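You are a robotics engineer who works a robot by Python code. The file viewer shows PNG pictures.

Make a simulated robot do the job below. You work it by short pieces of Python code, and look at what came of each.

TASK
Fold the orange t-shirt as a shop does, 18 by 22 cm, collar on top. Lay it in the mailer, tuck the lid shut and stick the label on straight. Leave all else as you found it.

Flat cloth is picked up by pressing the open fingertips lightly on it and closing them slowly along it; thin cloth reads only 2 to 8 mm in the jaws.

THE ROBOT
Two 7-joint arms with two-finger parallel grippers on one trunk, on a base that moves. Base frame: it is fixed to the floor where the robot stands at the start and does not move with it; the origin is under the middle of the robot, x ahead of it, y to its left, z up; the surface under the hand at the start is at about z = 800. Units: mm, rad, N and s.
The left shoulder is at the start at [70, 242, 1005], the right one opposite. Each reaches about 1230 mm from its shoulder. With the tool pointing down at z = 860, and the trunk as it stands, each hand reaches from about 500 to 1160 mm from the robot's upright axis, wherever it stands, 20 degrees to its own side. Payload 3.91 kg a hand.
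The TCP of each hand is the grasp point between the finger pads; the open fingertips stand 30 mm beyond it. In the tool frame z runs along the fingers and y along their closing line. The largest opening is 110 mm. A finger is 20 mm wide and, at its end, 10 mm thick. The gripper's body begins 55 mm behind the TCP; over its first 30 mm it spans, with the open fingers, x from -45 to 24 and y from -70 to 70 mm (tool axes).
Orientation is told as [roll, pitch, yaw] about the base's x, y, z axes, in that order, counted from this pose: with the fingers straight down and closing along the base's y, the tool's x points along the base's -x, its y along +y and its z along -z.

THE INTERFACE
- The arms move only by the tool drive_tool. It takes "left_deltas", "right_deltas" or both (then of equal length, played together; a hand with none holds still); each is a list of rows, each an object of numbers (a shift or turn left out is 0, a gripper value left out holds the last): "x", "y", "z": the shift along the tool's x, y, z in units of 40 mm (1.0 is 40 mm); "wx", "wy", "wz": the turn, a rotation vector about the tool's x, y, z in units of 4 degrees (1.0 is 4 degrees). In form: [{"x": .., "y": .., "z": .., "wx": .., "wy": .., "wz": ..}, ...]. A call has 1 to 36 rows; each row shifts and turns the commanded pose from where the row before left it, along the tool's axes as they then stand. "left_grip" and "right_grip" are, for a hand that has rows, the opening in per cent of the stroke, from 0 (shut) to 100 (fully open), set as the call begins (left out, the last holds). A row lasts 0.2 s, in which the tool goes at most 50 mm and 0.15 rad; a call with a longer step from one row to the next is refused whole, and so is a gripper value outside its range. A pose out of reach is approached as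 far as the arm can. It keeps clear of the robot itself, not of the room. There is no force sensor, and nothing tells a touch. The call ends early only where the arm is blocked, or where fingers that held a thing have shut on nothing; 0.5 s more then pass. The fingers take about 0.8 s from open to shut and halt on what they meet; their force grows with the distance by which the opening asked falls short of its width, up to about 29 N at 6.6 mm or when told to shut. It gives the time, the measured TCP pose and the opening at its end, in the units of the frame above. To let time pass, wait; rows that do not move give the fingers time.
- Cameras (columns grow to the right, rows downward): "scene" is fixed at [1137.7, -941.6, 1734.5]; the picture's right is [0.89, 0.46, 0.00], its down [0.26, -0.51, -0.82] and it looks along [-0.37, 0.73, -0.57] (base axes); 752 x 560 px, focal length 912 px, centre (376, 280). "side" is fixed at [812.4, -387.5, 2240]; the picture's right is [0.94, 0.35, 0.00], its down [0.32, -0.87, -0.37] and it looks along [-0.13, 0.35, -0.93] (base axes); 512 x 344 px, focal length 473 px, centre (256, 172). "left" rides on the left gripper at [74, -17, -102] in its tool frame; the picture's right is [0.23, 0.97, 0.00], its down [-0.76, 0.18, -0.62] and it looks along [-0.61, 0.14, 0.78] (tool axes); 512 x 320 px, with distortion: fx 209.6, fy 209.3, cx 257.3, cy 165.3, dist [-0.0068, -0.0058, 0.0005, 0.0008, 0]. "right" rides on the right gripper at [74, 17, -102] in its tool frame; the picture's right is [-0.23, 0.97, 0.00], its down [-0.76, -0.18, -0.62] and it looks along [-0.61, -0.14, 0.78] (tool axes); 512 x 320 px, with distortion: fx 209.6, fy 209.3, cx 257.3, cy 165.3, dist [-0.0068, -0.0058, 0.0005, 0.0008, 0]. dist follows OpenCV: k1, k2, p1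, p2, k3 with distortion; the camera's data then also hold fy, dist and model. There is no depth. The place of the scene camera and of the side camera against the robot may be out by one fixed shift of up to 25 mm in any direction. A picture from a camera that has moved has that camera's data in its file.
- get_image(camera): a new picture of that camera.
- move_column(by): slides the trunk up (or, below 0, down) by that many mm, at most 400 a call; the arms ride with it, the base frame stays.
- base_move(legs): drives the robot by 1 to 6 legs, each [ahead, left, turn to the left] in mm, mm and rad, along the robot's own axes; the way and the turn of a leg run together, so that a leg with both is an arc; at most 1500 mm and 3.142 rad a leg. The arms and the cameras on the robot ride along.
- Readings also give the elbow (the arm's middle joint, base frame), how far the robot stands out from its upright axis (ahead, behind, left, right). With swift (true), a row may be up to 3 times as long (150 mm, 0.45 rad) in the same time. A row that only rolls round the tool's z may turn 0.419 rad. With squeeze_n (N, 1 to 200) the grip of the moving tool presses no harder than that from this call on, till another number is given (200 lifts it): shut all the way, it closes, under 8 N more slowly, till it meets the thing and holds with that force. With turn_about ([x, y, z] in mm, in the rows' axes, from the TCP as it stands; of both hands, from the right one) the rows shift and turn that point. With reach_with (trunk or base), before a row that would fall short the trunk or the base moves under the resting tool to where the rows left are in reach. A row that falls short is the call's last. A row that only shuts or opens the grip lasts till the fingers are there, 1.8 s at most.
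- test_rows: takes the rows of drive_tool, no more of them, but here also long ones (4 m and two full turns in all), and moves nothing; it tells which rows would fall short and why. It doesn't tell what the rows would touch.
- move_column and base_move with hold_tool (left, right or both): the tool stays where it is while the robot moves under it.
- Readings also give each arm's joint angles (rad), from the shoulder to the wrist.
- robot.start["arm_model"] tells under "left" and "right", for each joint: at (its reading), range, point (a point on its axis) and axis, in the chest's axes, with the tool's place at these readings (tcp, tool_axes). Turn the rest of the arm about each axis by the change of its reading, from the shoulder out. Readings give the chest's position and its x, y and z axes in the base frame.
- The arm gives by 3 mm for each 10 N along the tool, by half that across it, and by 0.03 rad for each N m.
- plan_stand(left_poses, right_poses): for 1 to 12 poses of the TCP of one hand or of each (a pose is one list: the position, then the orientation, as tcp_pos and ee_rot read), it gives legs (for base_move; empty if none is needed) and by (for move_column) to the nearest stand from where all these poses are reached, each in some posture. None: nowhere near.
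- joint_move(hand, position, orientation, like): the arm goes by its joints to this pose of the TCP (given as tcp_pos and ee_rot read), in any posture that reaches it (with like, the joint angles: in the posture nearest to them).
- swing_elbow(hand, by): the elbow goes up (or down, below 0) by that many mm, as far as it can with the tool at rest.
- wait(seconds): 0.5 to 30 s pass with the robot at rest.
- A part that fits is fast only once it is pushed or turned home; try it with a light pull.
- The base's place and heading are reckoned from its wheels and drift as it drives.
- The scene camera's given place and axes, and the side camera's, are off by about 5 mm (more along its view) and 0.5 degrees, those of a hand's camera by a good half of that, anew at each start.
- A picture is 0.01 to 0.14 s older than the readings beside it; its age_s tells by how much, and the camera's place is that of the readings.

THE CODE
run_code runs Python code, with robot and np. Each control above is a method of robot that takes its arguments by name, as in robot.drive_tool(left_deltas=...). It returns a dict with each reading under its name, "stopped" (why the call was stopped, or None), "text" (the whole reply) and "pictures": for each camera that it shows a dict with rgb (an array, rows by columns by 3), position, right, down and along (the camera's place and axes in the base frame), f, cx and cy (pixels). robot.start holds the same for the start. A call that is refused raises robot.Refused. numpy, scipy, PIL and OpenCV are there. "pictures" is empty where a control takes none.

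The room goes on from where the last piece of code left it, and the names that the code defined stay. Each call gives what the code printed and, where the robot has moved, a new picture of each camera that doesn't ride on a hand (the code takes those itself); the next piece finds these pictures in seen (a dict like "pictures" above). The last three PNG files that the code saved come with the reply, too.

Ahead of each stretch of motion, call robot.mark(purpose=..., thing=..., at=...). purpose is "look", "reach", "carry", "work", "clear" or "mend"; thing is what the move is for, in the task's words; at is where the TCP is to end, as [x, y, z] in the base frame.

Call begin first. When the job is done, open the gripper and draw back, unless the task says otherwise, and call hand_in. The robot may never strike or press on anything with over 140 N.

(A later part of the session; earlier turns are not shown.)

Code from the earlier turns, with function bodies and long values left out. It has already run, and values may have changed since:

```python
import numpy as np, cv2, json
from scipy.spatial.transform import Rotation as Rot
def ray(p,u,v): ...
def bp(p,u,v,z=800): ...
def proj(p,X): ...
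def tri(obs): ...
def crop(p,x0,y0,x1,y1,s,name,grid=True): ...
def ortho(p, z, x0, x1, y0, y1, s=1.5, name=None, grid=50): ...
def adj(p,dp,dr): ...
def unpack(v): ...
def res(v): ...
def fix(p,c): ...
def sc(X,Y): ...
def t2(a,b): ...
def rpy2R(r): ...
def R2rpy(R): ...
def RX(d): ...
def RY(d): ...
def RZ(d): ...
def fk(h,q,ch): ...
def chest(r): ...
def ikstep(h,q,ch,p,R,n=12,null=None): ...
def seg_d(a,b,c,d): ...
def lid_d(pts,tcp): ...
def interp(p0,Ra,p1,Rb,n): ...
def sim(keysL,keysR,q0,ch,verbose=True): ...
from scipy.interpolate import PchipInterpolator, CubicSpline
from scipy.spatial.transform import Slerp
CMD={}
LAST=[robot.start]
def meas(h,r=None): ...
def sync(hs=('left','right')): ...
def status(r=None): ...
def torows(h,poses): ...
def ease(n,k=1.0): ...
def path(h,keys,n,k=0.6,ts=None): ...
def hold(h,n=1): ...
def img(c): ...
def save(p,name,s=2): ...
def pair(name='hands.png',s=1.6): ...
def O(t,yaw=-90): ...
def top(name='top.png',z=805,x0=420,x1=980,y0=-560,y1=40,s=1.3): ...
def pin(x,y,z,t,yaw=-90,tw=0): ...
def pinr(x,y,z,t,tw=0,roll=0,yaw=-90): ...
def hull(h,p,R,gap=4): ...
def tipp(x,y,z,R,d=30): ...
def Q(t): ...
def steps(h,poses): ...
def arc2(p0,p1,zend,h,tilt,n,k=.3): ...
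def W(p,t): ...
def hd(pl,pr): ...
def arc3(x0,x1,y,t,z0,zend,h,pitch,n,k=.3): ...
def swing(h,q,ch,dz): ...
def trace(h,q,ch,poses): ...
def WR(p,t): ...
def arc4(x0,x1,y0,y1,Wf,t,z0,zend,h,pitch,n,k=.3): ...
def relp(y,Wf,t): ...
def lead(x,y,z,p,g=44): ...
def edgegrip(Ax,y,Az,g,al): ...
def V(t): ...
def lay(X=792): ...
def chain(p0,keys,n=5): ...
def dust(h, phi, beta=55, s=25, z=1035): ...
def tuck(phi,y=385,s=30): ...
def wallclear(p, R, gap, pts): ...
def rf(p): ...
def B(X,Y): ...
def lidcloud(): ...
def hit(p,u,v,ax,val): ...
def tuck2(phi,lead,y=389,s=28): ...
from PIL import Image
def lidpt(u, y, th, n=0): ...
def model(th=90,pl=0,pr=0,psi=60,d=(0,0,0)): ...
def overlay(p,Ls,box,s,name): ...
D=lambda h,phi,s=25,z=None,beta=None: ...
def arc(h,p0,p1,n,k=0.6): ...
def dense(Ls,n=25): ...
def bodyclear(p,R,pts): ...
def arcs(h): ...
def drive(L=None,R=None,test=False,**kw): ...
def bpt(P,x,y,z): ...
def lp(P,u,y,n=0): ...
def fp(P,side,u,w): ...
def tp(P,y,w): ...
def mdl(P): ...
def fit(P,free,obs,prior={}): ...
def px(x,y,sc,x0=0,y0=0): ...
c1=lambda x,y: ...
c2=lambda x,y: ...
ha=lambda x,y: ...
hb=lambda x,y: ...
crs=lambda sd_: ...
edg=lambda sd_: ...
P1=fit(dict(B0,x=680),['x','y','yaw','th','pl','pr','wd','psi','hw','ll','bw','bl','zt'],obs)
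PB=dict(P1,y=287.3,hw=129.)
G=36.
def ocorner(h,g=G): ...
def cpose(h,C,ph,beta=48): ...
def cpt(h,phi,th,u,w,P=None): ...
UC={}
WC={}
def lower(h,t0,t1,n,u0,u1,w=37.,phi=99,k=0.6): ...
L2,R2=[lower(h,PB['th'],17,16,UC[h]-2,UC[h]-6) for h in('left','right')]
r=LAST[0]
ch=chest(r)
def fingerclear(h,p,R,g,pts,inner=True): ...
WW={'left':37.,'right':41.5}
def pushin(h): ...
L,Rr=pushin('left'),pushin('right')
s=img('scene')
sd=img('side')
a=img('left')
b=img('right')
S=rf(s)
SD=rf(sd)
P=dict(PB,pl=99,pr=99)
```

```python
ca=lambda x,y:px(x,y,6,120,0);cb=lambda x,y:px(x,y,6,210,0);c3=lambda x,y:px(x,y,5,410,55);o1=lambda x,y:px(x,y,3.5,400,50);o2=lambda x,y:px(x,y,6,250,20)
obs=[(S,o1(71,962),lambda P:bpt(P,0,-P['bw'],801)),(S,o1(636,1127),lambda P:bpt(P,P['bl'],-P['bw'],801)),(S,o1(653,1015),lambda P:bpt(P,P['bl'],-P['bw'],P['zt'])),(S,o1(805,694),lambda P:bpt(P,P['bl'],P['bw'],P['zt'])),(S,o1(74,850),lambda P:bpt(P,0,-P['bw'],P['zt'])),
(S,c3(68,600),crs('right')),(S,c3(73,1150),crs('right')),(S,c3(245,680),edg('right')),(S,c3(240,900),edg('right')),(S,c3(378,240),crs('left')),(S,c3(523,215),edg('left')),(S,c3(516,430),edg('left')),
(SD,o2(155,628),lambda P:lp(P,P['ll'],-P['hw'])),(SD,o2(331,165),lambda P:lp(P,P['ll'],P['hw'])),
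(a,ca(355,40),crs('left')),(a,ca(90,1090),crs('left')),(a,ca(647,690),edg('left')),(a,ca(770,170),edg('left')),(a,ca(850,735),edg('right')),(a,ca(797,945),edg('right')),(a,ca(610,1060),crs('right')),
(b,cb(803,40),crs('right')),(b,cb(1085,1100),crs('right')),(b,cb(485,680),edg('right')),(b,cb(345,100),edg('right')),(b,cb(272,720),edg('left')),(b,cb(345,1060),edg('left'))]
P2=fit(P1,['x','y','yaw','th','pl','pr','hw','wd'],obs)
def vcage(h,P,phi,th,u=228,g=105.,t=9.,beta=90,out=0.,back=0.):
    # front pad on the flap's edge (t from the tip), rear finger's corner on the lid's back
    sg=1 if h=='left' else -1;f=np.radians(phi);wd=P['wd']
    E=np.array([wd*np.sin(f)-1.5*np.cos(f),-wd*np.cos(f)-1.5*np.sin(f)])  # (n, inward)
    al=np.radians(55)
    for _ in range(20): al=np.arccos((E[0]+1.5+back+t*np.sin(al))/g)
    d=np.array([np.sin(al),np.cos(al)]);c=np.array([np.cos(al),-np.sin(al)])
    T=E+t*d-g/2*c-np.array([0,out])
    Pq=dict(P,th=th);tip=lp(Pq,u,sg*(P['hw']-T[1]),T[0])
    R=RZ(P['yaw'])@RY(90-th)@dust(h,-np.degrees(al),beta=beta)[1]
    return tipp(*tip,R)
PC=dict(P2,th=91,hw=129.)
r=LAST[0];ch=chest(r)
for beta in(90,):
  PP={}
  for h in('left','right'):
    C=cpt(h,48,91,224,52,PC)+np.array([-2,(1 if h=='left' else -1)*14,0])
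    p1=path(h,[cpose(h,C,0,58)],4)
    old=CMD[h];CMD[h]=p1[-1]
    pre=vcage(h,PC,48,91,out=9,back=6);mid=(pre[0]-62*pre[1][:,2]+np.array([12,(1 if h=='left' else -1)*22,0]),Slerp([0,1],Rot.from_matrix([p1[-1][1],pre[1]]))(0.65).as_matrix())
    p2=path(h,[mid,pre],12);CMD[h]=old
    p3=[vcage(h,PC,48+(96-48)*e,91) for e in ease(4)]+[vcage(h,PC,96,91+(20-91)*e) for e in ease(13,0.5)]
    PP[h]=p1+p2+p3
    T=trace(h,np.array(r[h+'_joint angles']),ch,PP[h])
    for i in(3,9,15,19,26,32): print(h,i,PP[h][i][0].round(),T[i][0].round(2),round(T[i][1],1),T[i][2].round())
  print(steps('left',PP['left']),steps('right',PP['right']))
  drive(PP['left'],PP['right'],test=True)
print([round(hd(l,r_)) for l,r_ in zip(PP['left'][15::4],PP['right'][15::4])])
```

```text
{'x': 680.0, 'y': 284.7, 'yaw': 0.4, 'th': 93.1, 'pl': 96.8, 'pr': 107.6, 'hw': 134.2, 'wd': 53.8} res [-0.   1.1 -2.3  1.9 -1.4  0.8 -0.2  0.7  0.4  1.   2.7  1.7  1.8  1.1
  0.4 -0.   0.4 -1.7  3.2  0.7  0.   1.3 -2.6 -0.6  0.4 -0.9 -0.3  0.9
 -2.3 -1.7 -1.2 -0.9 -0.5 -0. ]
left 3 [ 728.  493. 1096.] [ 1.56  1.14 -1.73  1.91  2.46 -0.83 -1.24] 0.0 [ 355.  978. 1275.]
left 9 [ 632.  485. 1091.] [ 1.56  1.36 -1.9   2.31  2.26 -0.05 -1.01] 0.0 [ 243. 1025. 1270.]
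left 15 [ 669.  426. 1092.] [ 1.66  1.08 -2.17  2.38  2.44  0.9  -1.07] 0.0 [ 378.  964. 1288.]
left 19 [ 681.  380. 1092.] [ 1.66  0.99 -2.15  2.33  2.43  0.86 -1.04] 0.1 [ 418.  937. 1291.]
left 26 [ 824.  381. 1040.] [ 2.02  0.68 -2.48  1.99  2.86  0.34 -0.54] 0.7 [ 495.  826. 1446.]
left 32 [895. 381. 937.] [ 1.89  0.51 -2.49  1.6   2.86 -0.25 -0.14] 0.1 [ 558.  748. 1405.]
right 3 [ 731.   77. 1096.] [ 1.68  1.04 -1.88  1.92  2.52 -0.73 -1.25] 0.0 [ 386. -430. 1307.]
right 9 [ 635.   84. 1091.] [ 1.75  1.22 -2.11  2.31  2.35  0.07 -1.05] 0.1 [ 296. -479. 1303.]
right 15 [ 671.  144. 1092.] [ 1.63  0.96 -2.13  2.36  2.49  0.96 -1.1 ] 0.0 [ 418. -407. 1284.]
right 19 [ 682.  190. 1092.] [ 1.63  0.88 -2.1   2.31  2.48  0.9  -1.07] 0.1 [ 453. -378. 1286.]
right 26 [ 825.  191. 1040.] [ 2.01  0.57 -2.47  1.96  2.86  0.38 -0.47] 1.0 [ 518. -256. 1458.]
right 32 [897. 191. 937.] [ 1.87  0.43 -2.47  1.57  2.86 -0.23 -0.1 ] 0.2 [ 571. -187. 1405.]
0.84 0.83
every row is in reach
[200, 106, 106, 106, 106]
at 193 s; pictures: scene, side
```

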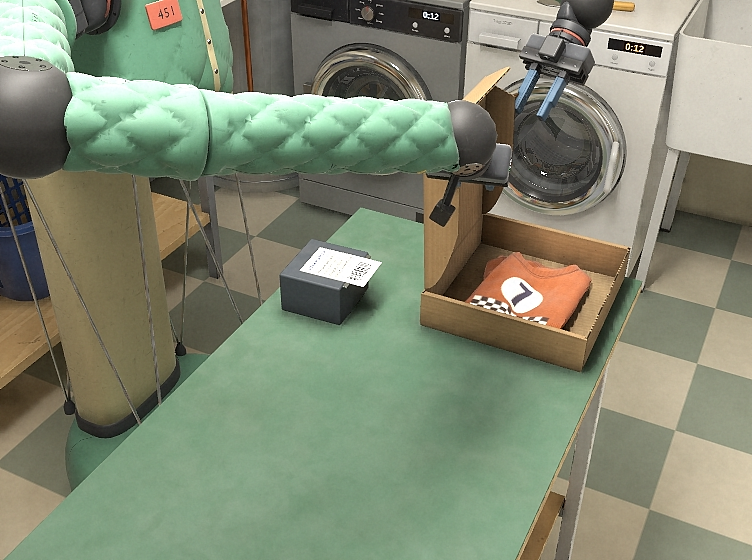

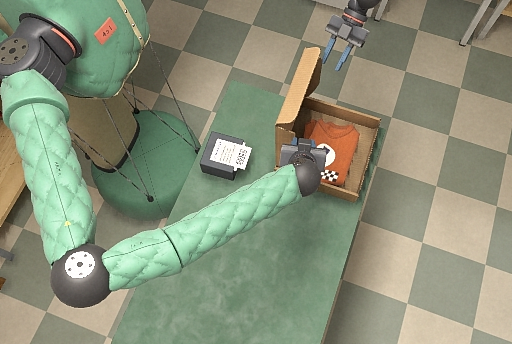

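```python
def vcage(h,P,phi,th,u=228,g=105.,t=9.,beta=90,out=0.,back=0.):
    sg=1 if h=='left' else -1;f=np.radians(phi);wd=P['wd']
    E=np.array([wd*np.sin(f)-1.5*np.cos(f),-wd*np.cos(f)-1.5*np.sin(f)])  # (n, inward)
    al=np.radians(55)
    for _ in range(20): al=np.arccos((E[0]+1.5+back+t*np.sin(al))/g)
    d=np.array([np.sin(al),np.cos(al)]);c=np.array([np.cos(al),-np.sin(al)])
    T=E+t*d-g/2*c-np.array([0,out])     # leading corner of the tips
    Pq=dict(P,th=th);cor=lp(Pq,u,sg*(P['hw']-T[1]),T[0])
    R=RZ(P['yaw'])@RY(90-th)@dust(h,-np.degrees(al),beta=beta)[1]
    return (cor-R@np.array([-10 if beta<85 else 0,0,30]),R)
PC=dict(P2,th=91,hw=129.5,y=286.5,yaw=0,wd=54.5)
def plan(beta,u=228):
  PP={}
  for h in('left','right'):
    C=cpt(h,48,91,224,52,PC)+np.array([-2,(1 if h=='left' else -1)*14,0])
    p1=path(h,[cpose(h,C,0,48+(beta-48)*.25)],4)
    old=CMD[h];CMD[h]=p1[-1]
    pre=vcage(h,PC,48,91,u=u,out=9,back=6,beta=beta);mid=(pre[0]-62*pre[1][:,2]+np.array([12,(1 if h=='left' else -1)*22,0]),Slerp([0,1],Rot.from_matrix([p1[-1][1],pre[1]]))(0.65).as_matrix())
    p2=path(h,[mid,pre],12);CMD[h]=old
    p3=[vcage(h,PC,48+(96-48)*e,91,u=u,beta=beta) for e in ease(4)]+[vcage(h,PC,96,91+(20-91)*e,u=u,beta=beta) for e in ease(13,0.5)]
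    PP[h]=p1+p2+p3
  return PP
for beta in(40,50,60,75):
  PP=plan(beta);print('beta',beta)
  for h in('left','right'):
    T=trace(h,np.array(r[h+'_joint angles']),ch,PP[h]);Qs=np.array([t[0] for t in T])
    print(' ',h,'maxstep',np.abs(np.diff(Qs,axis=0)).max(0).round(2),'err',round(max(t[1] for t in T),1))
    for i in(9,15,19,23,26,29,32): print('    ',i,T[i][0].round(2),T[i][2].round())
  for i,(th,ph) in((15,(91,48)),(19,(91,96)),(32,(20,96))):
    print('  clear',bodyclear(*PP['right'][i],dense(mdl(dict(PC,th=th,pl=ph,pr=ph)),40)),round(hd(PP['left'][i],PP['right'][i])))
```

```text
beta 40
  left maxstep [0.05 0.05 0.03 0.13 0.18 0.1  0.24] err 0.2
     9 [ 1.95  1.21 -1.98  2.27  1.68 -0.69 -0.05] [ 304.  998. 1350.]
     15 [ 1.88  1.02 -2.    2.34  0.96 -0.88  1.02] [ 393.  947. 1363.]
     19 [ 1.87  0.93 -1.99  2.29  0.99 -0.84  0.98] [ 432.  916. 1373.]
     23 [ 1.89  0.82 -2.01  1.99  1.61 -0.83  0.59] [ 473.  873. 1391.]
     26 [ 1.76  0.68 -1.95  1.64  2.04 -1.05  0.28] [ 528.  816. 1353.]
     29 [ 1.62  0.53 -1.92  1.27  2.29 -1.33  0.13] [ 576.  744. 1294.]
     32 [ 1.52  0.4  -1.92  0.99  2.41 -1.55  0.06] [ 600.  682. 1242.]
  right maxstep [0.1  0.06 0.1  0.13 0.29 0.12 0.36] err 0.2
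     9 [ 2.29  0.97 -2.4   2.27  1.71 -0.42  0.07] [ 345. -413. 1479.]
     15 [ 2.13  0.79 -2.28  2.32  0.88 -0.74  1.31] [ 435. -347. 1474.]
     19 [ 2.11  0.7  -2.25  2.27  0.91 -0.68  1.27] [ 466. -309. 1484.]
     23 [ 2.15  0.56 -2.35  1.97  1.79 -0.53  0.61] [ 493. -249. 1518.]
     26 [ 1.91  0.52 -2.17  1.62  2.24 -0.89  0.22] [ 546. -228. 1423.]
     29 [ 1.72  0.4  -2.11  1.24  2.47 -1.24  0.08] [ 591. -165. 1338.]
     32 [ 1.58  0.29 -2.1   0.96  2.58 -1.49  0.02] [ 612. -107. 1271.]
  clear [ 46.  49. 109. 103.] 193
  clear [23. 30. 73. 80.] 108
  clear [23. 30. 73. 80.] 108
beta 50
  left maxstep [0.05 0.05 0.04 0.12 0.22 0.09 0.29] err 0.2
     9 [ 1.9   1.27 -1.98  2.3   1.63 -0.57 -0.07] [ 283. 1009. 1332.]
     15 [ 1.75  1.09 -1.92  2.38  0.69 -0.83  1.13] [ 374.  965. 1321.]
     19 [ 1.75  0.99 -1.92  2.33  0.72 -0.78  1.1 ] [ 415.  936. 1329.]
     23 [ 1.86  0.87 -2.    2.06  1.38 -0.69  0.74] [ 456.  894. 1373.]
     26 [ 1.77  0.74 -1.96  1.73  1.93 -0.86  0.36] [ 509.  842. 1351.]
     29 [ 1.63  0.6  -1.92  1.4   2.22 -1.13  0.18] [ 557.  779. 1297.]
     32 [ 1.53  0.49 -1.91  1.15  2.36 -1.34  0.12] [ 583.  726. 1251.]
  right maxstep [0.14 0.06 0.16 0.12 0.39 0.13 0.46] err 0.2
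     9 [ 2.3   0.99 -2.48  2.3   1.55 -0.27  0.15] [ 335. -422. 1473.]
     15 [ 1.9   0.91 -2.09  2.36  0.6  -0.82  1.36] [ 425. -390. 1383.]
     19 [ 1.9   0.82 -2.08  2.31  0.63 -0.76  1.33] [ 460. -356. 1393.]
     23 [ 2.05  0.67 -2.25  2.04  1.37 -0.5   0.91] [ 486. -296. 1467.]
     26 [ 1.89  0.59 -2.15  1.71  2.07 -0.72  0.34] [ 531. -260. 1411.]
     29 [ 1.7   0.49 -2.05  1.37  2.35 -1.05  0.16] [ 575. -207. 1332.]
     32 [ 1.59  0.39 -2.03  1.12  2.48 -1.28  0.1 ] [ 597. -157. 1276.]
  clear [ 48.  51. 115. 105.] 202
  clear [20. 28. 78. 77.] 108
  clear [20. 28. 78. 77.] 108
beta 60
  left maxstep [0.08 0.05 0.06 0.11 0.33 0.09 0.37] err 0.2
     9 [ 1.85  1.31 -2.    2.31  1.59 -0.44 -0.11] [ 265. 1017. 1316.]
     15 [ 1.57  1.13 -1.8   2.4   0.4  -0.78  1.24] [ 355.  978. 1273.]
     19 [ 1.58  1.04 -1.8   2.36  0.43 -0.74  1.21] [ 397.  952. 1276.]
     23 [ 1.76  0.93 -1.94  2.12  1.07 -0.61  0.93] [ 441.  915. 1336.]
     26 [ 1.76  0.79 -1.99  1.82  1.77 -0.67  0.48] [ 492.  863. 1346.]
     29 [ 1.63  0.67 -1.91  1.51  2.13 -0.94  0.25] [ 538.  809. 1296.]
     32 [ 1.54  0.57 -1.89  1.28  2.29 -1.13  0.18] [ 565.  764. 1255.]
  right maxstep [0.27 0.1  0.31 0.11 0.6  0.2  0.67] err 0.2
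     9 [ 2.23  1.06 -2.45  2.33  1.28 -0.19  0.33] [ 325. -441. 1436.]
     15 [ 1.6   1.   -1.83  2.39  0.36 -0.86  1.34] [ 404. -418. 1283.]
     19 [ 1.61  0.91 -1.83  2.34  0.39 -0.8   1.31] [ 441. -388. 1287.]
     23 [ 1.78  0.81 -1.96  2.1   1.   -0.61  1.07] [ 473. -352. 1354.]
     26 [ 1.8   0.68 -2.03  1.8   1.77 -0.62  0.55] [ 516. -298. 1368.]
     29 [ 1.64  0.58 -1.93  1.49  2.15 -0.9   0.29] [ 555. -250. 1303.]
     32 [ 1.54  0.49 -1.9   1.26  2.3  -1.11  0.21] [ 577. -206. 1257.]
  clear [ 52.  54. 117. 108.] 202
  clear [20. 25. 81. 77.] 108
  clear [20. 25. 81. 77.] 108
beta 75
  left maxstep [0.3  0.06 0.3  0.09 0.64 0.13 0.64] err 0.2
     9 [ 1.8   1.34 -2.05  2.32  1.61 -0.21 -0.26] [ 250. 1023. 1301.]
     15 [ 0.97  1.15 -1.27  2.4   0.04 -0.71  1.26] [ 308.  982. 1148.]
     19 [ 1.02  1.07 -1.3   2.36  0.1  -0.67  1.19] [ 348.  959. 1137.]
     23 [ 1.26  1.   -1.45  2.17  0.67 -0.64  1.01] [ 401.  939. 1190.]
     26 [ 1.41  0.9  -1.59  1.92  1.27 -0.65  0.74] [ 454.  902. 1224.]
     29 [ 1.4   0.78 -1.6   1.65  1.72 -0.81  0.49] [ 497.  856. 1210.]
     32 [ 1.35  0.69 -1.59  1.46  1.91 -0.97  0.4 ] [ 521.  818. 1186.]
  right maxstep [0.24 0.12 0.27 0.09 0.35 0.28 0.32] err 40.9
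     9 [ 2.26  1.02 -2.57  2.33  2.18  0.15 -0.67] [ 334. -431. 1451.]
     15 [ 2.    0.82 -2.44  2.39  2.8   0.93 -1.03] [ 447. -360. 1419.]
     19 [ 1.97  0.74 -2.4   2.34  2.78  0.87 -1.  ] [ 477. -328. 1422.]
     23 [ 2.17  0.54 -2.57  2.15  2.86  0.52 -0.6 ] [ 492. -244. 1526.]
     26 [ 2.13  0.46 -2.57  1.9   2.86  0.09 -0.32] [ 519. -203. 1520.]
     29 [ 1.98  0.42 -2.51  1.64  2.86 -0.31 -0.17] [ 557. -185. 1456.]
     32 [ 1.85  0.39 -2.45  1.44  2.86 -0.58 -0.09] [ 580. -169. 1397.]
  clear [ 60.  61. 114. 115.] 202
  clear [23. 26. 77. 80.] 108
  clear [23. 26. 77. 80.] 108
at 193 s; pictures: none, as the robot has not moved
```

```python
def rel(h):
    sg=1 if h=='left' else -1
    C1=cpt(h,70,92,224,53,PC);C=cpt(h,48,91,224,52,PC)+np.array([-2,sg*15,0])
    return path(h,[cpose(h,C1,8),cpose(h,C,-4)],6,k=0.4)
L,Rr=rel('left'),rel('right');print(steps('left',L),steps('right',Rr))
robot.mark(purpose='mend',thing='side flaps of the mailer lid',at=[float(v) for v in Rr[-1][0]])
drive(L,Rr)
s=img('scene');sd=img('side');a=img('left');b=img('right');S=rf(s);SD=rf(sd)
P=dict(PC,pl=50,pr=50)
Image.fromarray(np.vstack([overlay(a,mdl(P),(100,0,420,220),3.5,None),overlay(b,mdl(P),(100,0,420,220),3.5,None)])).save('o3.png')
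overlay(S,mdl(P),(400,50,660,390),3.5,'o1.png')
overlay(SD,mdl(P),(250,20,410,215),6,'o2.png')
```

```text
0.39 0.4
t 194.4 stopped None base [14.9, 264.9, -0.008] chest [24.9, 262.6, 1279.7]
  left [ 727.5  495.7 1100.9] [-0.003, -0.84, -1.498] gap 35.5 | off cmd [-0.3  0.  -0.4] [-0.1  0.1  0. ] | elbow [348.0, 978.0, 1308.0] [1.714, 1.138, -1.834, 1.972, 2.246, -0.822, -0.983]
  right [ 728.4   77.  1100.7] [0.0, -0.838, 1.503] gap 36.3 | off cmd [ 0.6 -0.3 -0.6] [ 0.  -0.   0.1] | elbow [383.0, -425.0, 1357.0] [1.868, 1.012, -2.033, 1.981, 2.325, -0.695, -0.991]
at 194 s; pictures: scene, side, o3.png, o1.png, o2.png
```

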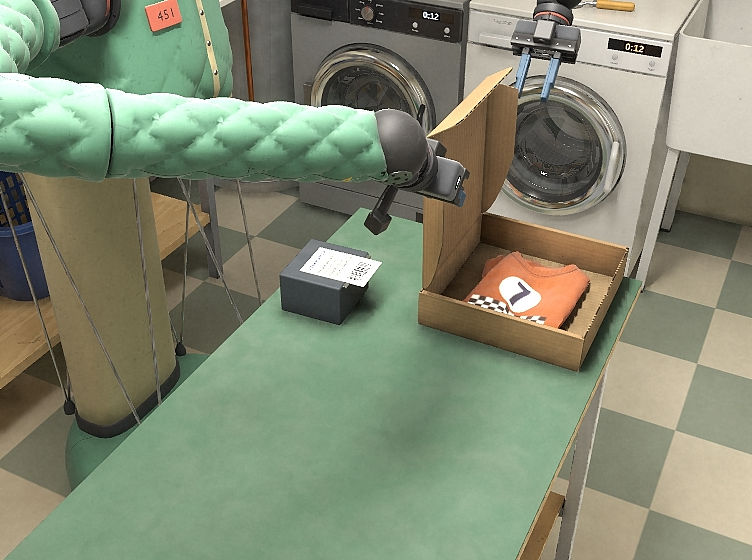

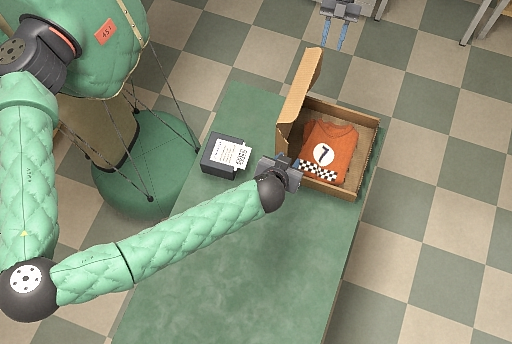

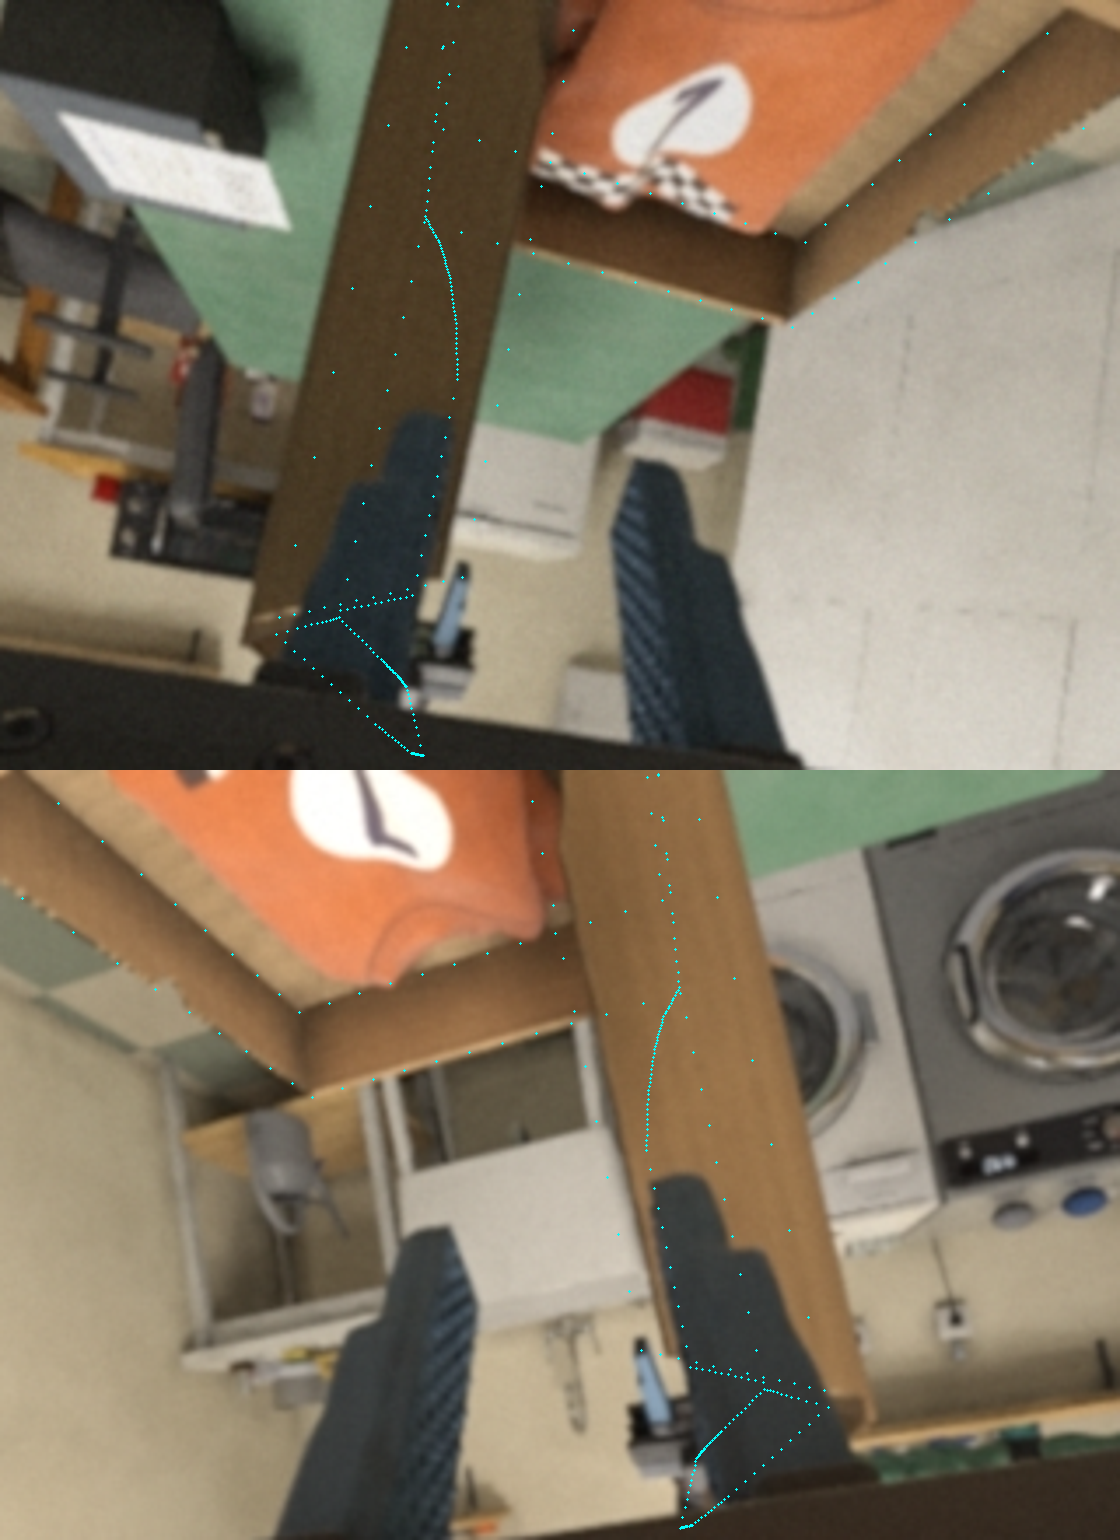

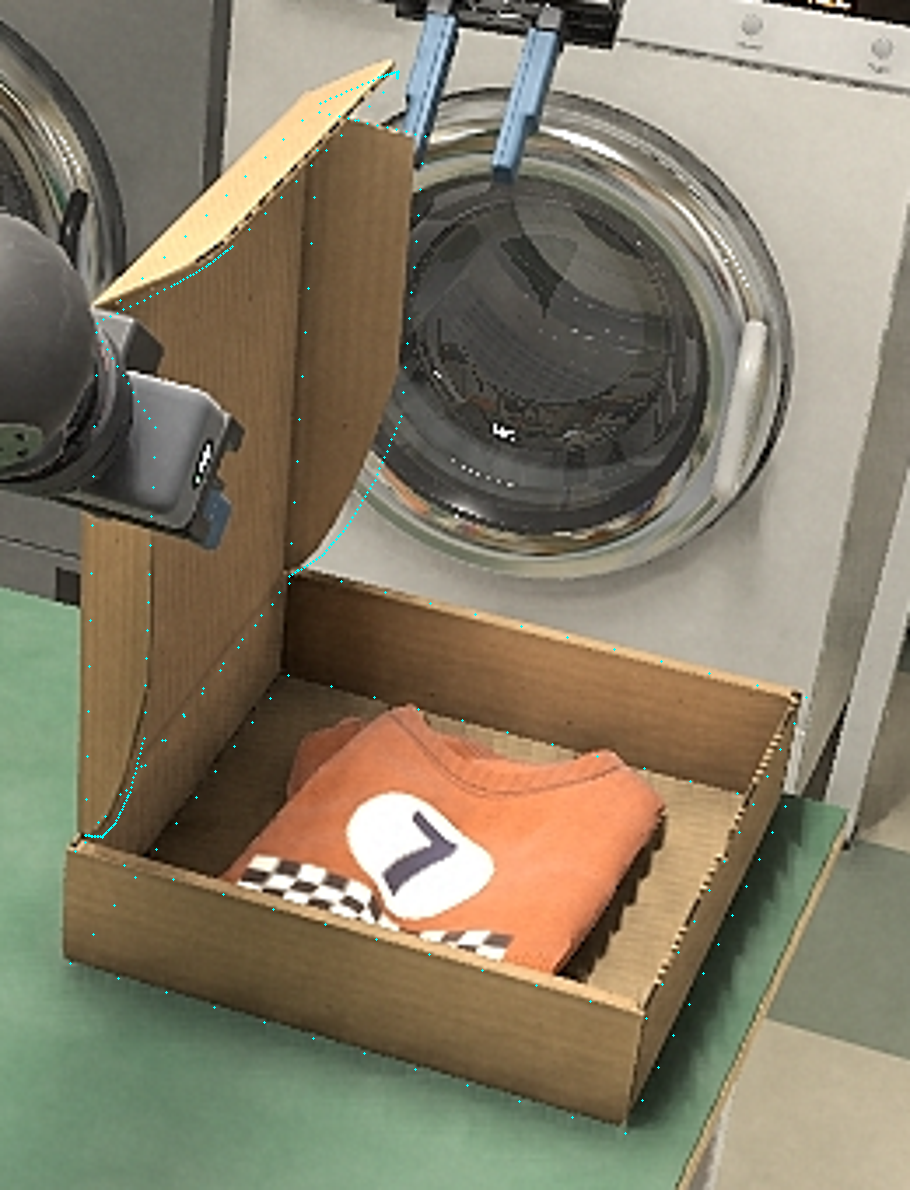

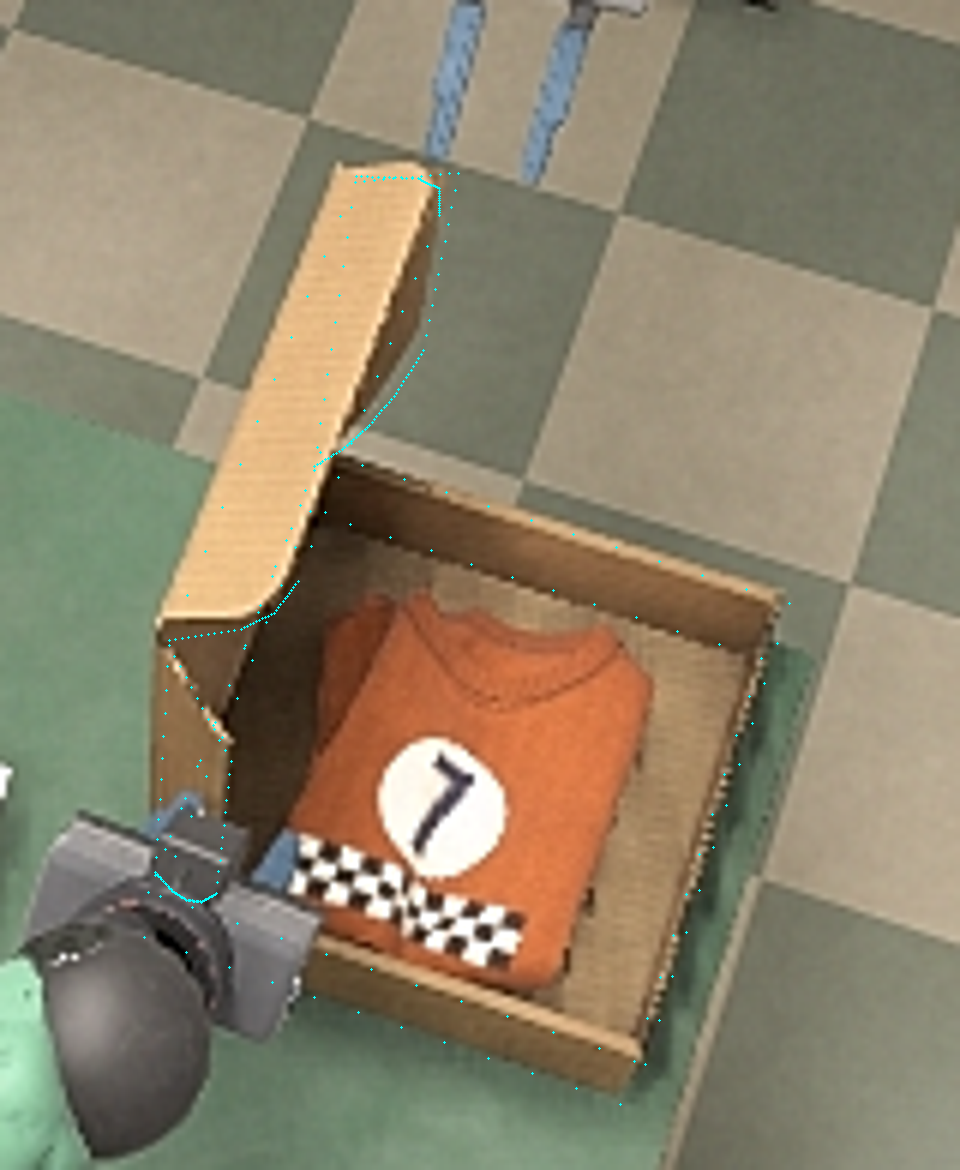

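```python
ha=lambda x,y:px(x,y,3.5,100,0);hb=lambda x,y:px(x,y-770,3.5,100,0)
crso=lambda sd_:(lambda P:[lp(P,u,(1 if sd_=='left' else -1)*(P['hw']+.7),-1.5) for u in(0,260)])
obs=[(S,o1(64,958),lambda P:bpt(P,0,-P['bw'],801)),(S,o1(628,1125),lambda P:bpt(P,P['bl'],-P['bw'],801)),(S,o1(643,1014),lambda P:bpt(P,P['bl'],-P['bw'],P['zt'])),(S,o1(801,692),lambda P:bpt(P,P['bl'],P['bw'],P['zt'])),(S,o1(67,848),lambda P:bpt(P,0,-P['bw'],P['zt'])),
(S,o1(81,530),crso('right')),(S,o1(79,820),crso('right')),(S,o1(152,545),edg('right')),(S,o1(148,680),edg('right')),(S,o1(304,180),crs('left')),(S,o1(287,550),crs('left')),(S,o1(412,150),edg('left')),(S,o1(399,365),edg('left')),
(S,o1(93,306),lambda P:lp(P,P['ll']+1,-P['hw'],-1.5)),
(SD,o2(159,622),lambda P:lp(P,P['ll']+1,-P['hw'],-1.5)),(SD,o2(338,164),lambda P:lp(P,P['ll']+1,P['hw'],-1.5)),(SD,o2(232,742),lambda P:fp(P,'right',241,P['wd'])),
(a,ha(388,10),crso('left')),(a,ha(250,600),crso('left')),(a,ha(535,125),edg('left')),(a,ha(443,570),edg('left')),(a,ha(785,323),lambda P:bpt(P,P['bl'],-P['bw'],P['zt'])),
(b,hb(722,780),crso('right')),(b,hb(870,1390),crso('right')),(b,hb(562,865),edg('right')),(b,hb(668,1345),edg('right')),(b,hb(310,1093),lambda P:bpt(P,P['bl'],P['bw'],P['zt']))]
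P3=fit(dict(P1,hw=129.5,wd=54.5),['x','y','yaw','th','pl','pr','hw','wd','bl'],obs,prior={'hw':(129.5,1),'wd':(54.5,1)})
def hclear(h,pose,g,pts): return (fingerclear(h,*pose,g,pts,True),fingerclear(h,*pose,g,pts,False),bodyclear(*pose,pts).min())
def surf(P):
    # filled cloud of lid + flaps
    pts=[lp(P,u,y) for u in np.arange(150,264,6) for y in np.linspace(-P['hw'],P['hw'],50)]
    pts+=[fp(P,sd_,u,w) for sd_ in('left','right') for u in np.arange(150,242,3) for w in np.linspace(0,P['wd'],16)]
    return np.vstack([pts,dense(mdl(P)[:4],30)])
def walls(P): return np.array([bpt(P,x,sg*y,P['zt']) for x in np.arange(0,P['bl'],3) for sg in(1,-1) for y in np.linspace(P['bw']-10,P['bw'],4)]+[bpt(P,P['bl']-x,y,P['zt']) for x in(0,3) for y in np.arange(-P['bw'],P['bw'],2.)])
PC=dict(P3);U=226;TT=11
def around(h):
    sg=1 if h=='left' else -1;ph=PC['pl' if sg>0 else 'pr'];p0,R0_=CMD[h]
    pre=vcage(h,PC,ph,PC['th'],u=U,t=TT,out=7,back=5,beta=48)
    sl=Slerp([0,1],Rot.from_matrix([R0_,pre[1]]))
    return path(h,[(np.array([pre[0][0]+2,PC['y']+sg*213,1103]),sl(0.45).as_matrix()),(pre[0]+np.array([-17,sg*26,0]),sl(0.88).as_matrix()),pre],12,k=0.5)
L,Rr=around('left'),around('right');print(steps('left',L),steps('right',Rr))
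pts=surf(P3)
for i,(l,r_) in enumerate(zip(L,Rr)): print(i,r_[0].round(),hclear('left',l,105,pts),hclear('right',r_,105,pts),hclear('right',r_,36,pts) if i<4 else '')
for th in(22,20,19,18,17): print(th,hclear('right',vcage('right',PC,96,th,u=U-3,t=TT,beta=48),105,walls(PC)))
```

```text
{'x': 675.5, 'y': 290.8, 'yaw': -0.4, 'th': 91.6, 'pl': 51.9, 'pr': 56.1, 'hw': 128.1, 'wd': 54.3, 'bl': 270.4} res [-0.1 -0.9 -1.8  0.9 -0.4 -0.4  1.5  0.7  0.3 -1.6  0.8  1.   0.5  0.2
 -0.2  0.4 -0.5  0.1 -3.5  1.2 -1.1 -0.1  0.5  0.1 -0.7 -0.8  0.1 -0.8
  0.6 -0.7  1.6  0.4 -1.3 -2.5  0.1 -0.9  1.2  1.3 -1.4 -0.2]
0.63 0.62
0 [ 719.   77. 1102.] (np.float64(66.0), np.float64(34.8), np.float64(86.0)) (np.float64(69.3), np.float64(40.6), np.float64(93.0)) (np.float64(39.1), np.float64(25.5), np.float64(93.0))
1 [ 708.   77. 1102.] (np.float64(59.6), np.float64(39.8), np.float64(89.0)) (np.float64(62.7), np.float64(43.2), np.float64(94.0)) (np.float64(34.4), np.float64(29.2), np.float64(94.0))
2 [ 695.   77. 1102.] (np.float64(54.2), np.float64(44.2), np.float64(93.0)) (np.float64(56.9), np.float64(45.6), np.float64(97.0)) (np.float64(32.0), np.float64(33.9), np.float64(97.0))
3 [ 683.   78. 1103.] (np.float64(51.3), np.float64(47.2), np.float64(98.0)) (np.float64(53.6), np.float64(47.3), np.float64(100.0)) (np.float64(33.4), np.float64(38.4), np.float64(100.0))
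4 [ 673.   78. 1103.] (np.float64(51.6), np.float64(48.3), np.float64(101.0)) (np.float64(53.8), np.float64(47.8), np.float64(101.0)) 
5 [ 666.   79. 1103.] (np.float64(53.6), np.float64(47.0), np.float64(100.0)) (np.float64(55.7), np.float64(46.3), np.float64(100.0)) 
6 [ 660.   88. 1103.] (np.float64(49.9), np.float64(41.5), np.float64(94.0)) (np.float64(51.5), np.float64(40.5), np.float64(93.0)) 
7 [ 654.  101. 1103.] (np.float64(41.6), np.float64(36.1), np.float64(85.0)) (np.float64(42.6), np.float64(35.0), np.float64(83.0)) 
8 [ 651.  117. 1103.] (np.float64(31.8), np.float64(33.8), np.float64(76.0)) (np.float64(32.2), np.float64(33.1), np.float64(74.0)) 
9 [ 650.  131. 1103.] (np.float64(23.0), np.float64(30.3), np.float64(68.0)) (np.float64(23.0), np.float64(29.8), np.float64(66.0)) 
10 [ 658.  145. 1103.] (np.float64(11.8), np.float64(19.3), np.float64(55.0)) (np.float64(11.7), np.float64(19.0), np.float64(53.0)) 
11 [ 667.  157. 1103.] (np.float64(6.3), np.float64(6.8), np.float64(43.0)) (np.float64(6.3), np.float64(7.0), np.float64(41.0)) 
22 (np.float64(18.3), np.float64(102.9), np.float64(85.0))
20 (np.float64(10.8), np.float64(95.5), np.float64(75.0))
19 (np.float64(7.3), np.float64(91.8), np.float64(71.0))
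18 (np.float64(4.0), np.float64(88.1), np.float64(66.0))
17 (np.float64(0.9), np.float64(84.5), np.float64(62.0))
at 194 s; pictures: none, as the robot has not moved
```

```python
robot.mark(purpose='reach',thing='mailer lid with its side flaps',at=[float(v) for v in Rr[-1][0]])
drive(L,Rr,lg=105,rg=105)
s=img('scene');sd=img('side');a=img('left');b=img('right');S=rf(s);SD=rf(sd)
Image.fromarray(np.vstack([overlay(a,mdl(P3),(0,0,512,260),2.5,None),overlay(b,mdl(P3),(0,0,512,260),2.5,None)])).save('o3.png')
overlay(S,mdl(P3),(370,30,660,390),3.5,'o1.png')
overlay(SD,mdl(P3),(230,10,410,215),6,'o2.png')
```

```text
t 198.0 stopped None base [14.9, 264.9, -0.008] chest [24.2, 262.8, 1281.2]
  left [ 667.3  426.5 1102.5] [0.023, -0.864, -0.602] gap 105.4 | off cmd [-0.2 -0.1  0. ] [-0.1 -0.1  0.1] | elbow [367.0, 966.0, 1321.0] [1.756, 1.096, -1.904, 2.389, 0.745, -0.829, 1.066]
  right [ 667.4  156.7 1101.6] [-0.033, -0.862, 0.627] gap 105.3 | off cmd [ 0.1 -0.5 -0.9] [-0.2 -0.2  0.2] | elbow [423.0, -398.0, 1339.0] [1.772, 0.934, -1.922, 2.37, 0.691, -0.876, 1.192]
at 198 s; pictures: scene, side, o3.png, o1.png, o2.png
```

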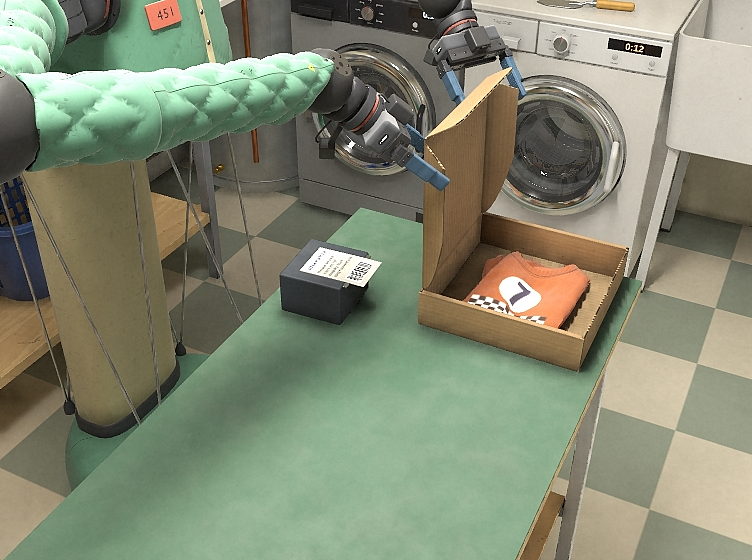

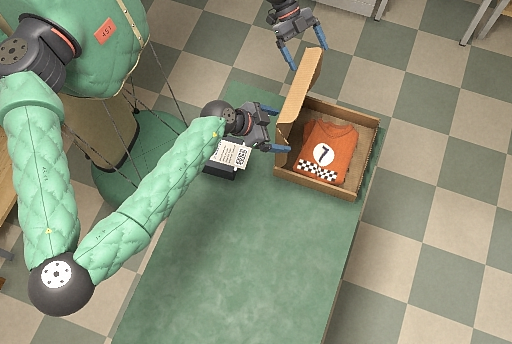

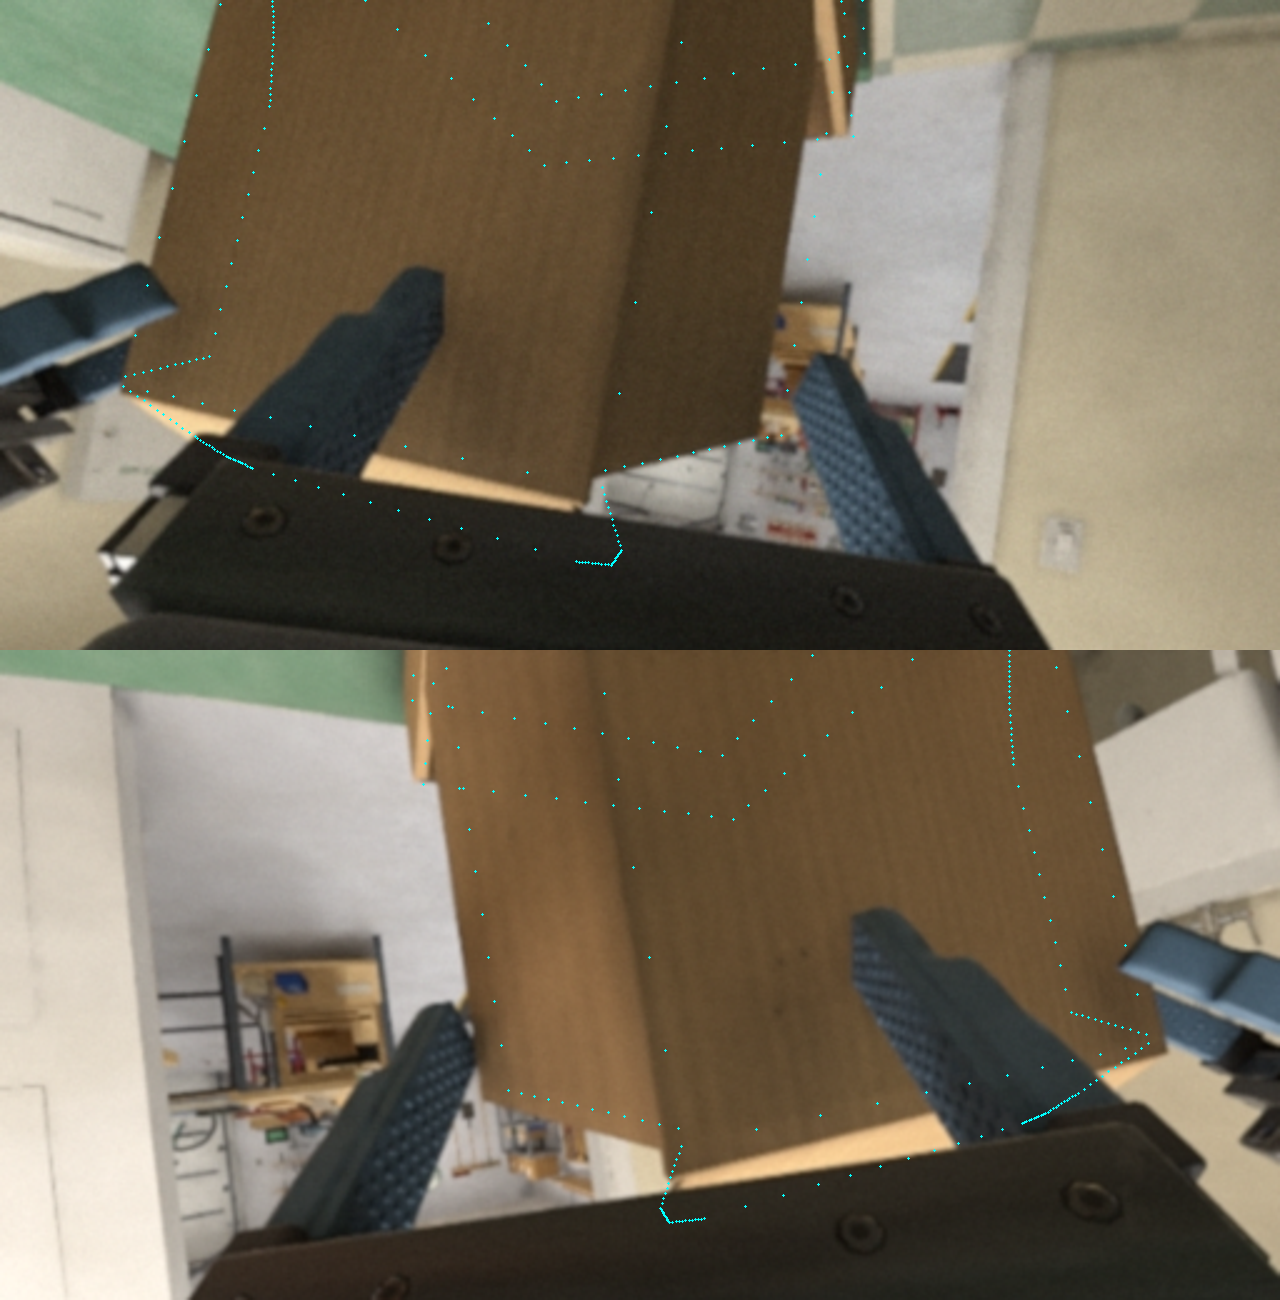

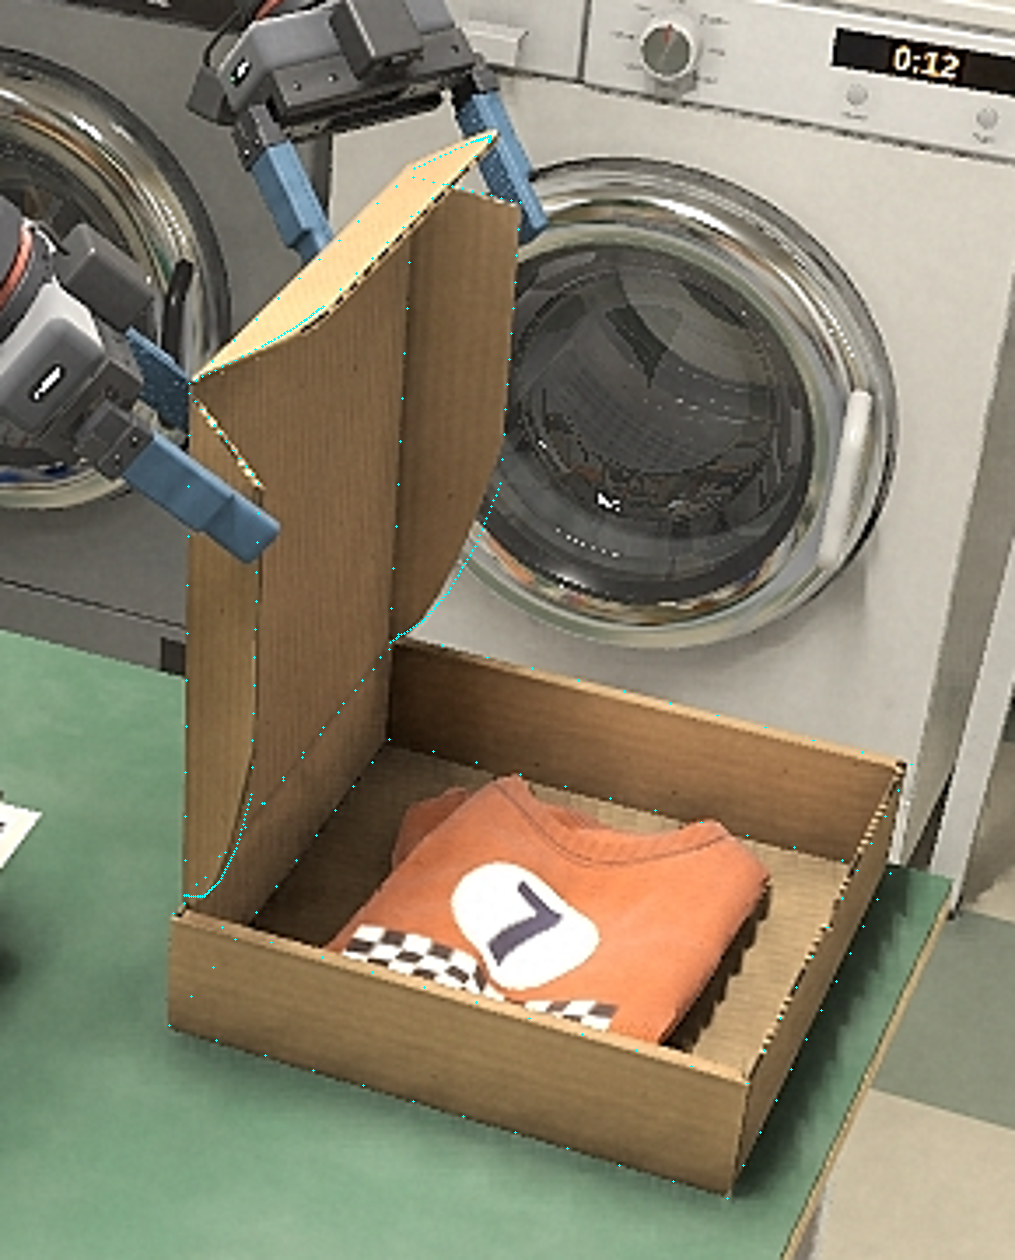

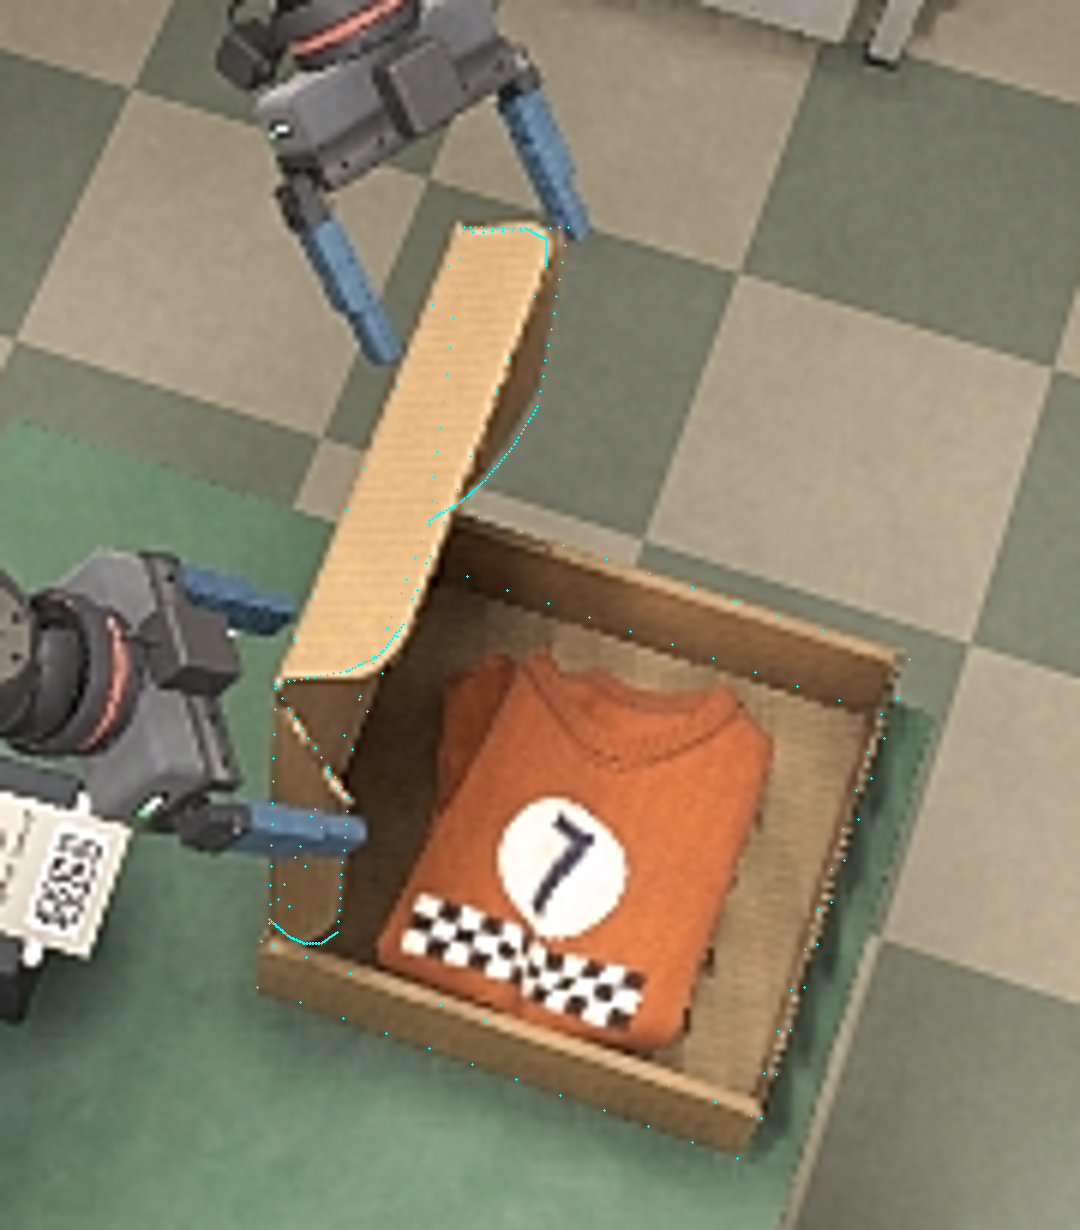

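```python
ha=lambda x,y:px(x,y,2.5);hb=lambda x,y:px(x,y-650,2.5)
obs2=[(a,ha(673,10),crso('left')),(a,ha(597,460),crso('left')),(a,ha(803,150),edg('left')),(a,ha(761,425),edg('left')),(a,ha(216,10),crso('right')),(a,ha(153,255),crso('right')),
(a,ha(587,504),lambda P:lp(P,P['ll']+1,P['hw'],-1.5)),(a,ha(121,391),lambda P:lp(P,P['ll']+1,-P['hw'],-1.5)),(a,ha(848,134),lambda P:bpt(P,P['bl'],P['bw'],P['zt'])),
(b,hb(597,690),crso('right')),(b,hb(663,1140),crso('right')),(b,hb(440,790),edg('right')),(b,hb(484,1090),edg('right')),(b,hb(1071,660),crso('left')),(b,hb(1137,910),crso('left')),
(b,hb(668,1175),lambda P:lp(P,P['ll']+1,-P['hw'],-1.5)),(b,hb(1167,1052),lambda P:lp(P,P['ll']+1,P['hw'],-1.5)),(b,hb(417,781),lambda P:bpt(P,P['bl'],-P['bw'],P['zt']))]
P4=fit(P3,['x','y','yaw','th','pl','pr','hw','wd','bl','ll','bw'],obs+obs2,prior={'hw':(129.5,1),'wd':(54.5,1)})
P4b=fit(P3,['x','y','yaw','th','pl','pr','hw','wd','bl','ll','bw'],obs[17:]+obs2,prior={'hw':(129.5,1),'wd':(54.5,.5),'x':(676.5,1),'bl':(269,1),'bw':(141,1)})
for P in(P4,P4b):
  for h in('left','right'):
    p,R=meas(h);print(h,'edge in tool',((fp(P,h,226,P['wd'])-p)@R).round(1),hclear(h,(p,R),105.3,surf(P)))
```

```text
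{'x': 674.5, 'y': 288.1, 'yaw': 0.4, 'th': 91.5, 'pl': 58.6, 'pr': 52.6, 'hw': 129.1, 'wd': 54.6, 'bl': 270.4, 'll': 267.4, 'bw': 140.4} res [-0.3  0.1 -1.1  0.7  0.4 -0.6  0.   0.   0.1 -0.6  1.2  1.5  2.2  2.
  1.5  2.1 -0.1  0.6 -3.8 -0.1 -1.2  0.5 -0.3 -0.5 -1.5  1.1 -2.3 -3.
  1.4  0.4  2.1  0.4 -1.6 -3.2  0.1 -1.2  2.4  1.2  1.1 -0.4  0.6  0.4
 -1.2 -1.5 -0.7  1.  -2.   1.7  2.4 -0.3 -3.3  0.4  1.5  1.  -2.9 -4.2
  1.4 -2.4 -3.2  0.5  2.8  1.4 -0.4  0.1]
{'x': 674.5, 'y': 288.0, 'yaw': 0.3, 'th': 91.7, 'pl': 58.5, 'pr': 52.1, 'hw': 129.3, 'wd': 54.5, 'bl': 269.2, 'll': 267.3, 'bw': 140.7} res [-2.2 -3.3  1.3  0.   1.4  0.4 -1.1 -2.3  1.1  0.1  2.7  1.   1.2 -0.6
  0.5  0.3 -1.7 -2.3 -0.9  0.9 -2.9  1.5  2.1 -0.6 -3.4  0.4  0.7  0.2
 -3.  -4.1  1.4 -2.3 -2.9  0.4  2.3  0.9 -0.2  0.  -2.   0.2 -0.3]
left edge in tool [-9.2 41.8 29.2] (np.float64(10.8), np.float64(5.8), np.float64(40.0))
right edge in tool [ -4.3 -50.8  22.9] (np.float64(1.9), np.float64(7.6), np.float64(37.0))
left edge in tool [-9.1 41.6 29. ] (np.float64(11.0), np.float64(5.6), np.float64(39.0))
right edge in tool [ -3.5 -50.8  21.8] (np.float64(1.9), np.float64(7.1), np.float64(37.0))
at 198 s; pictures: none, as the robot has not moved
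```

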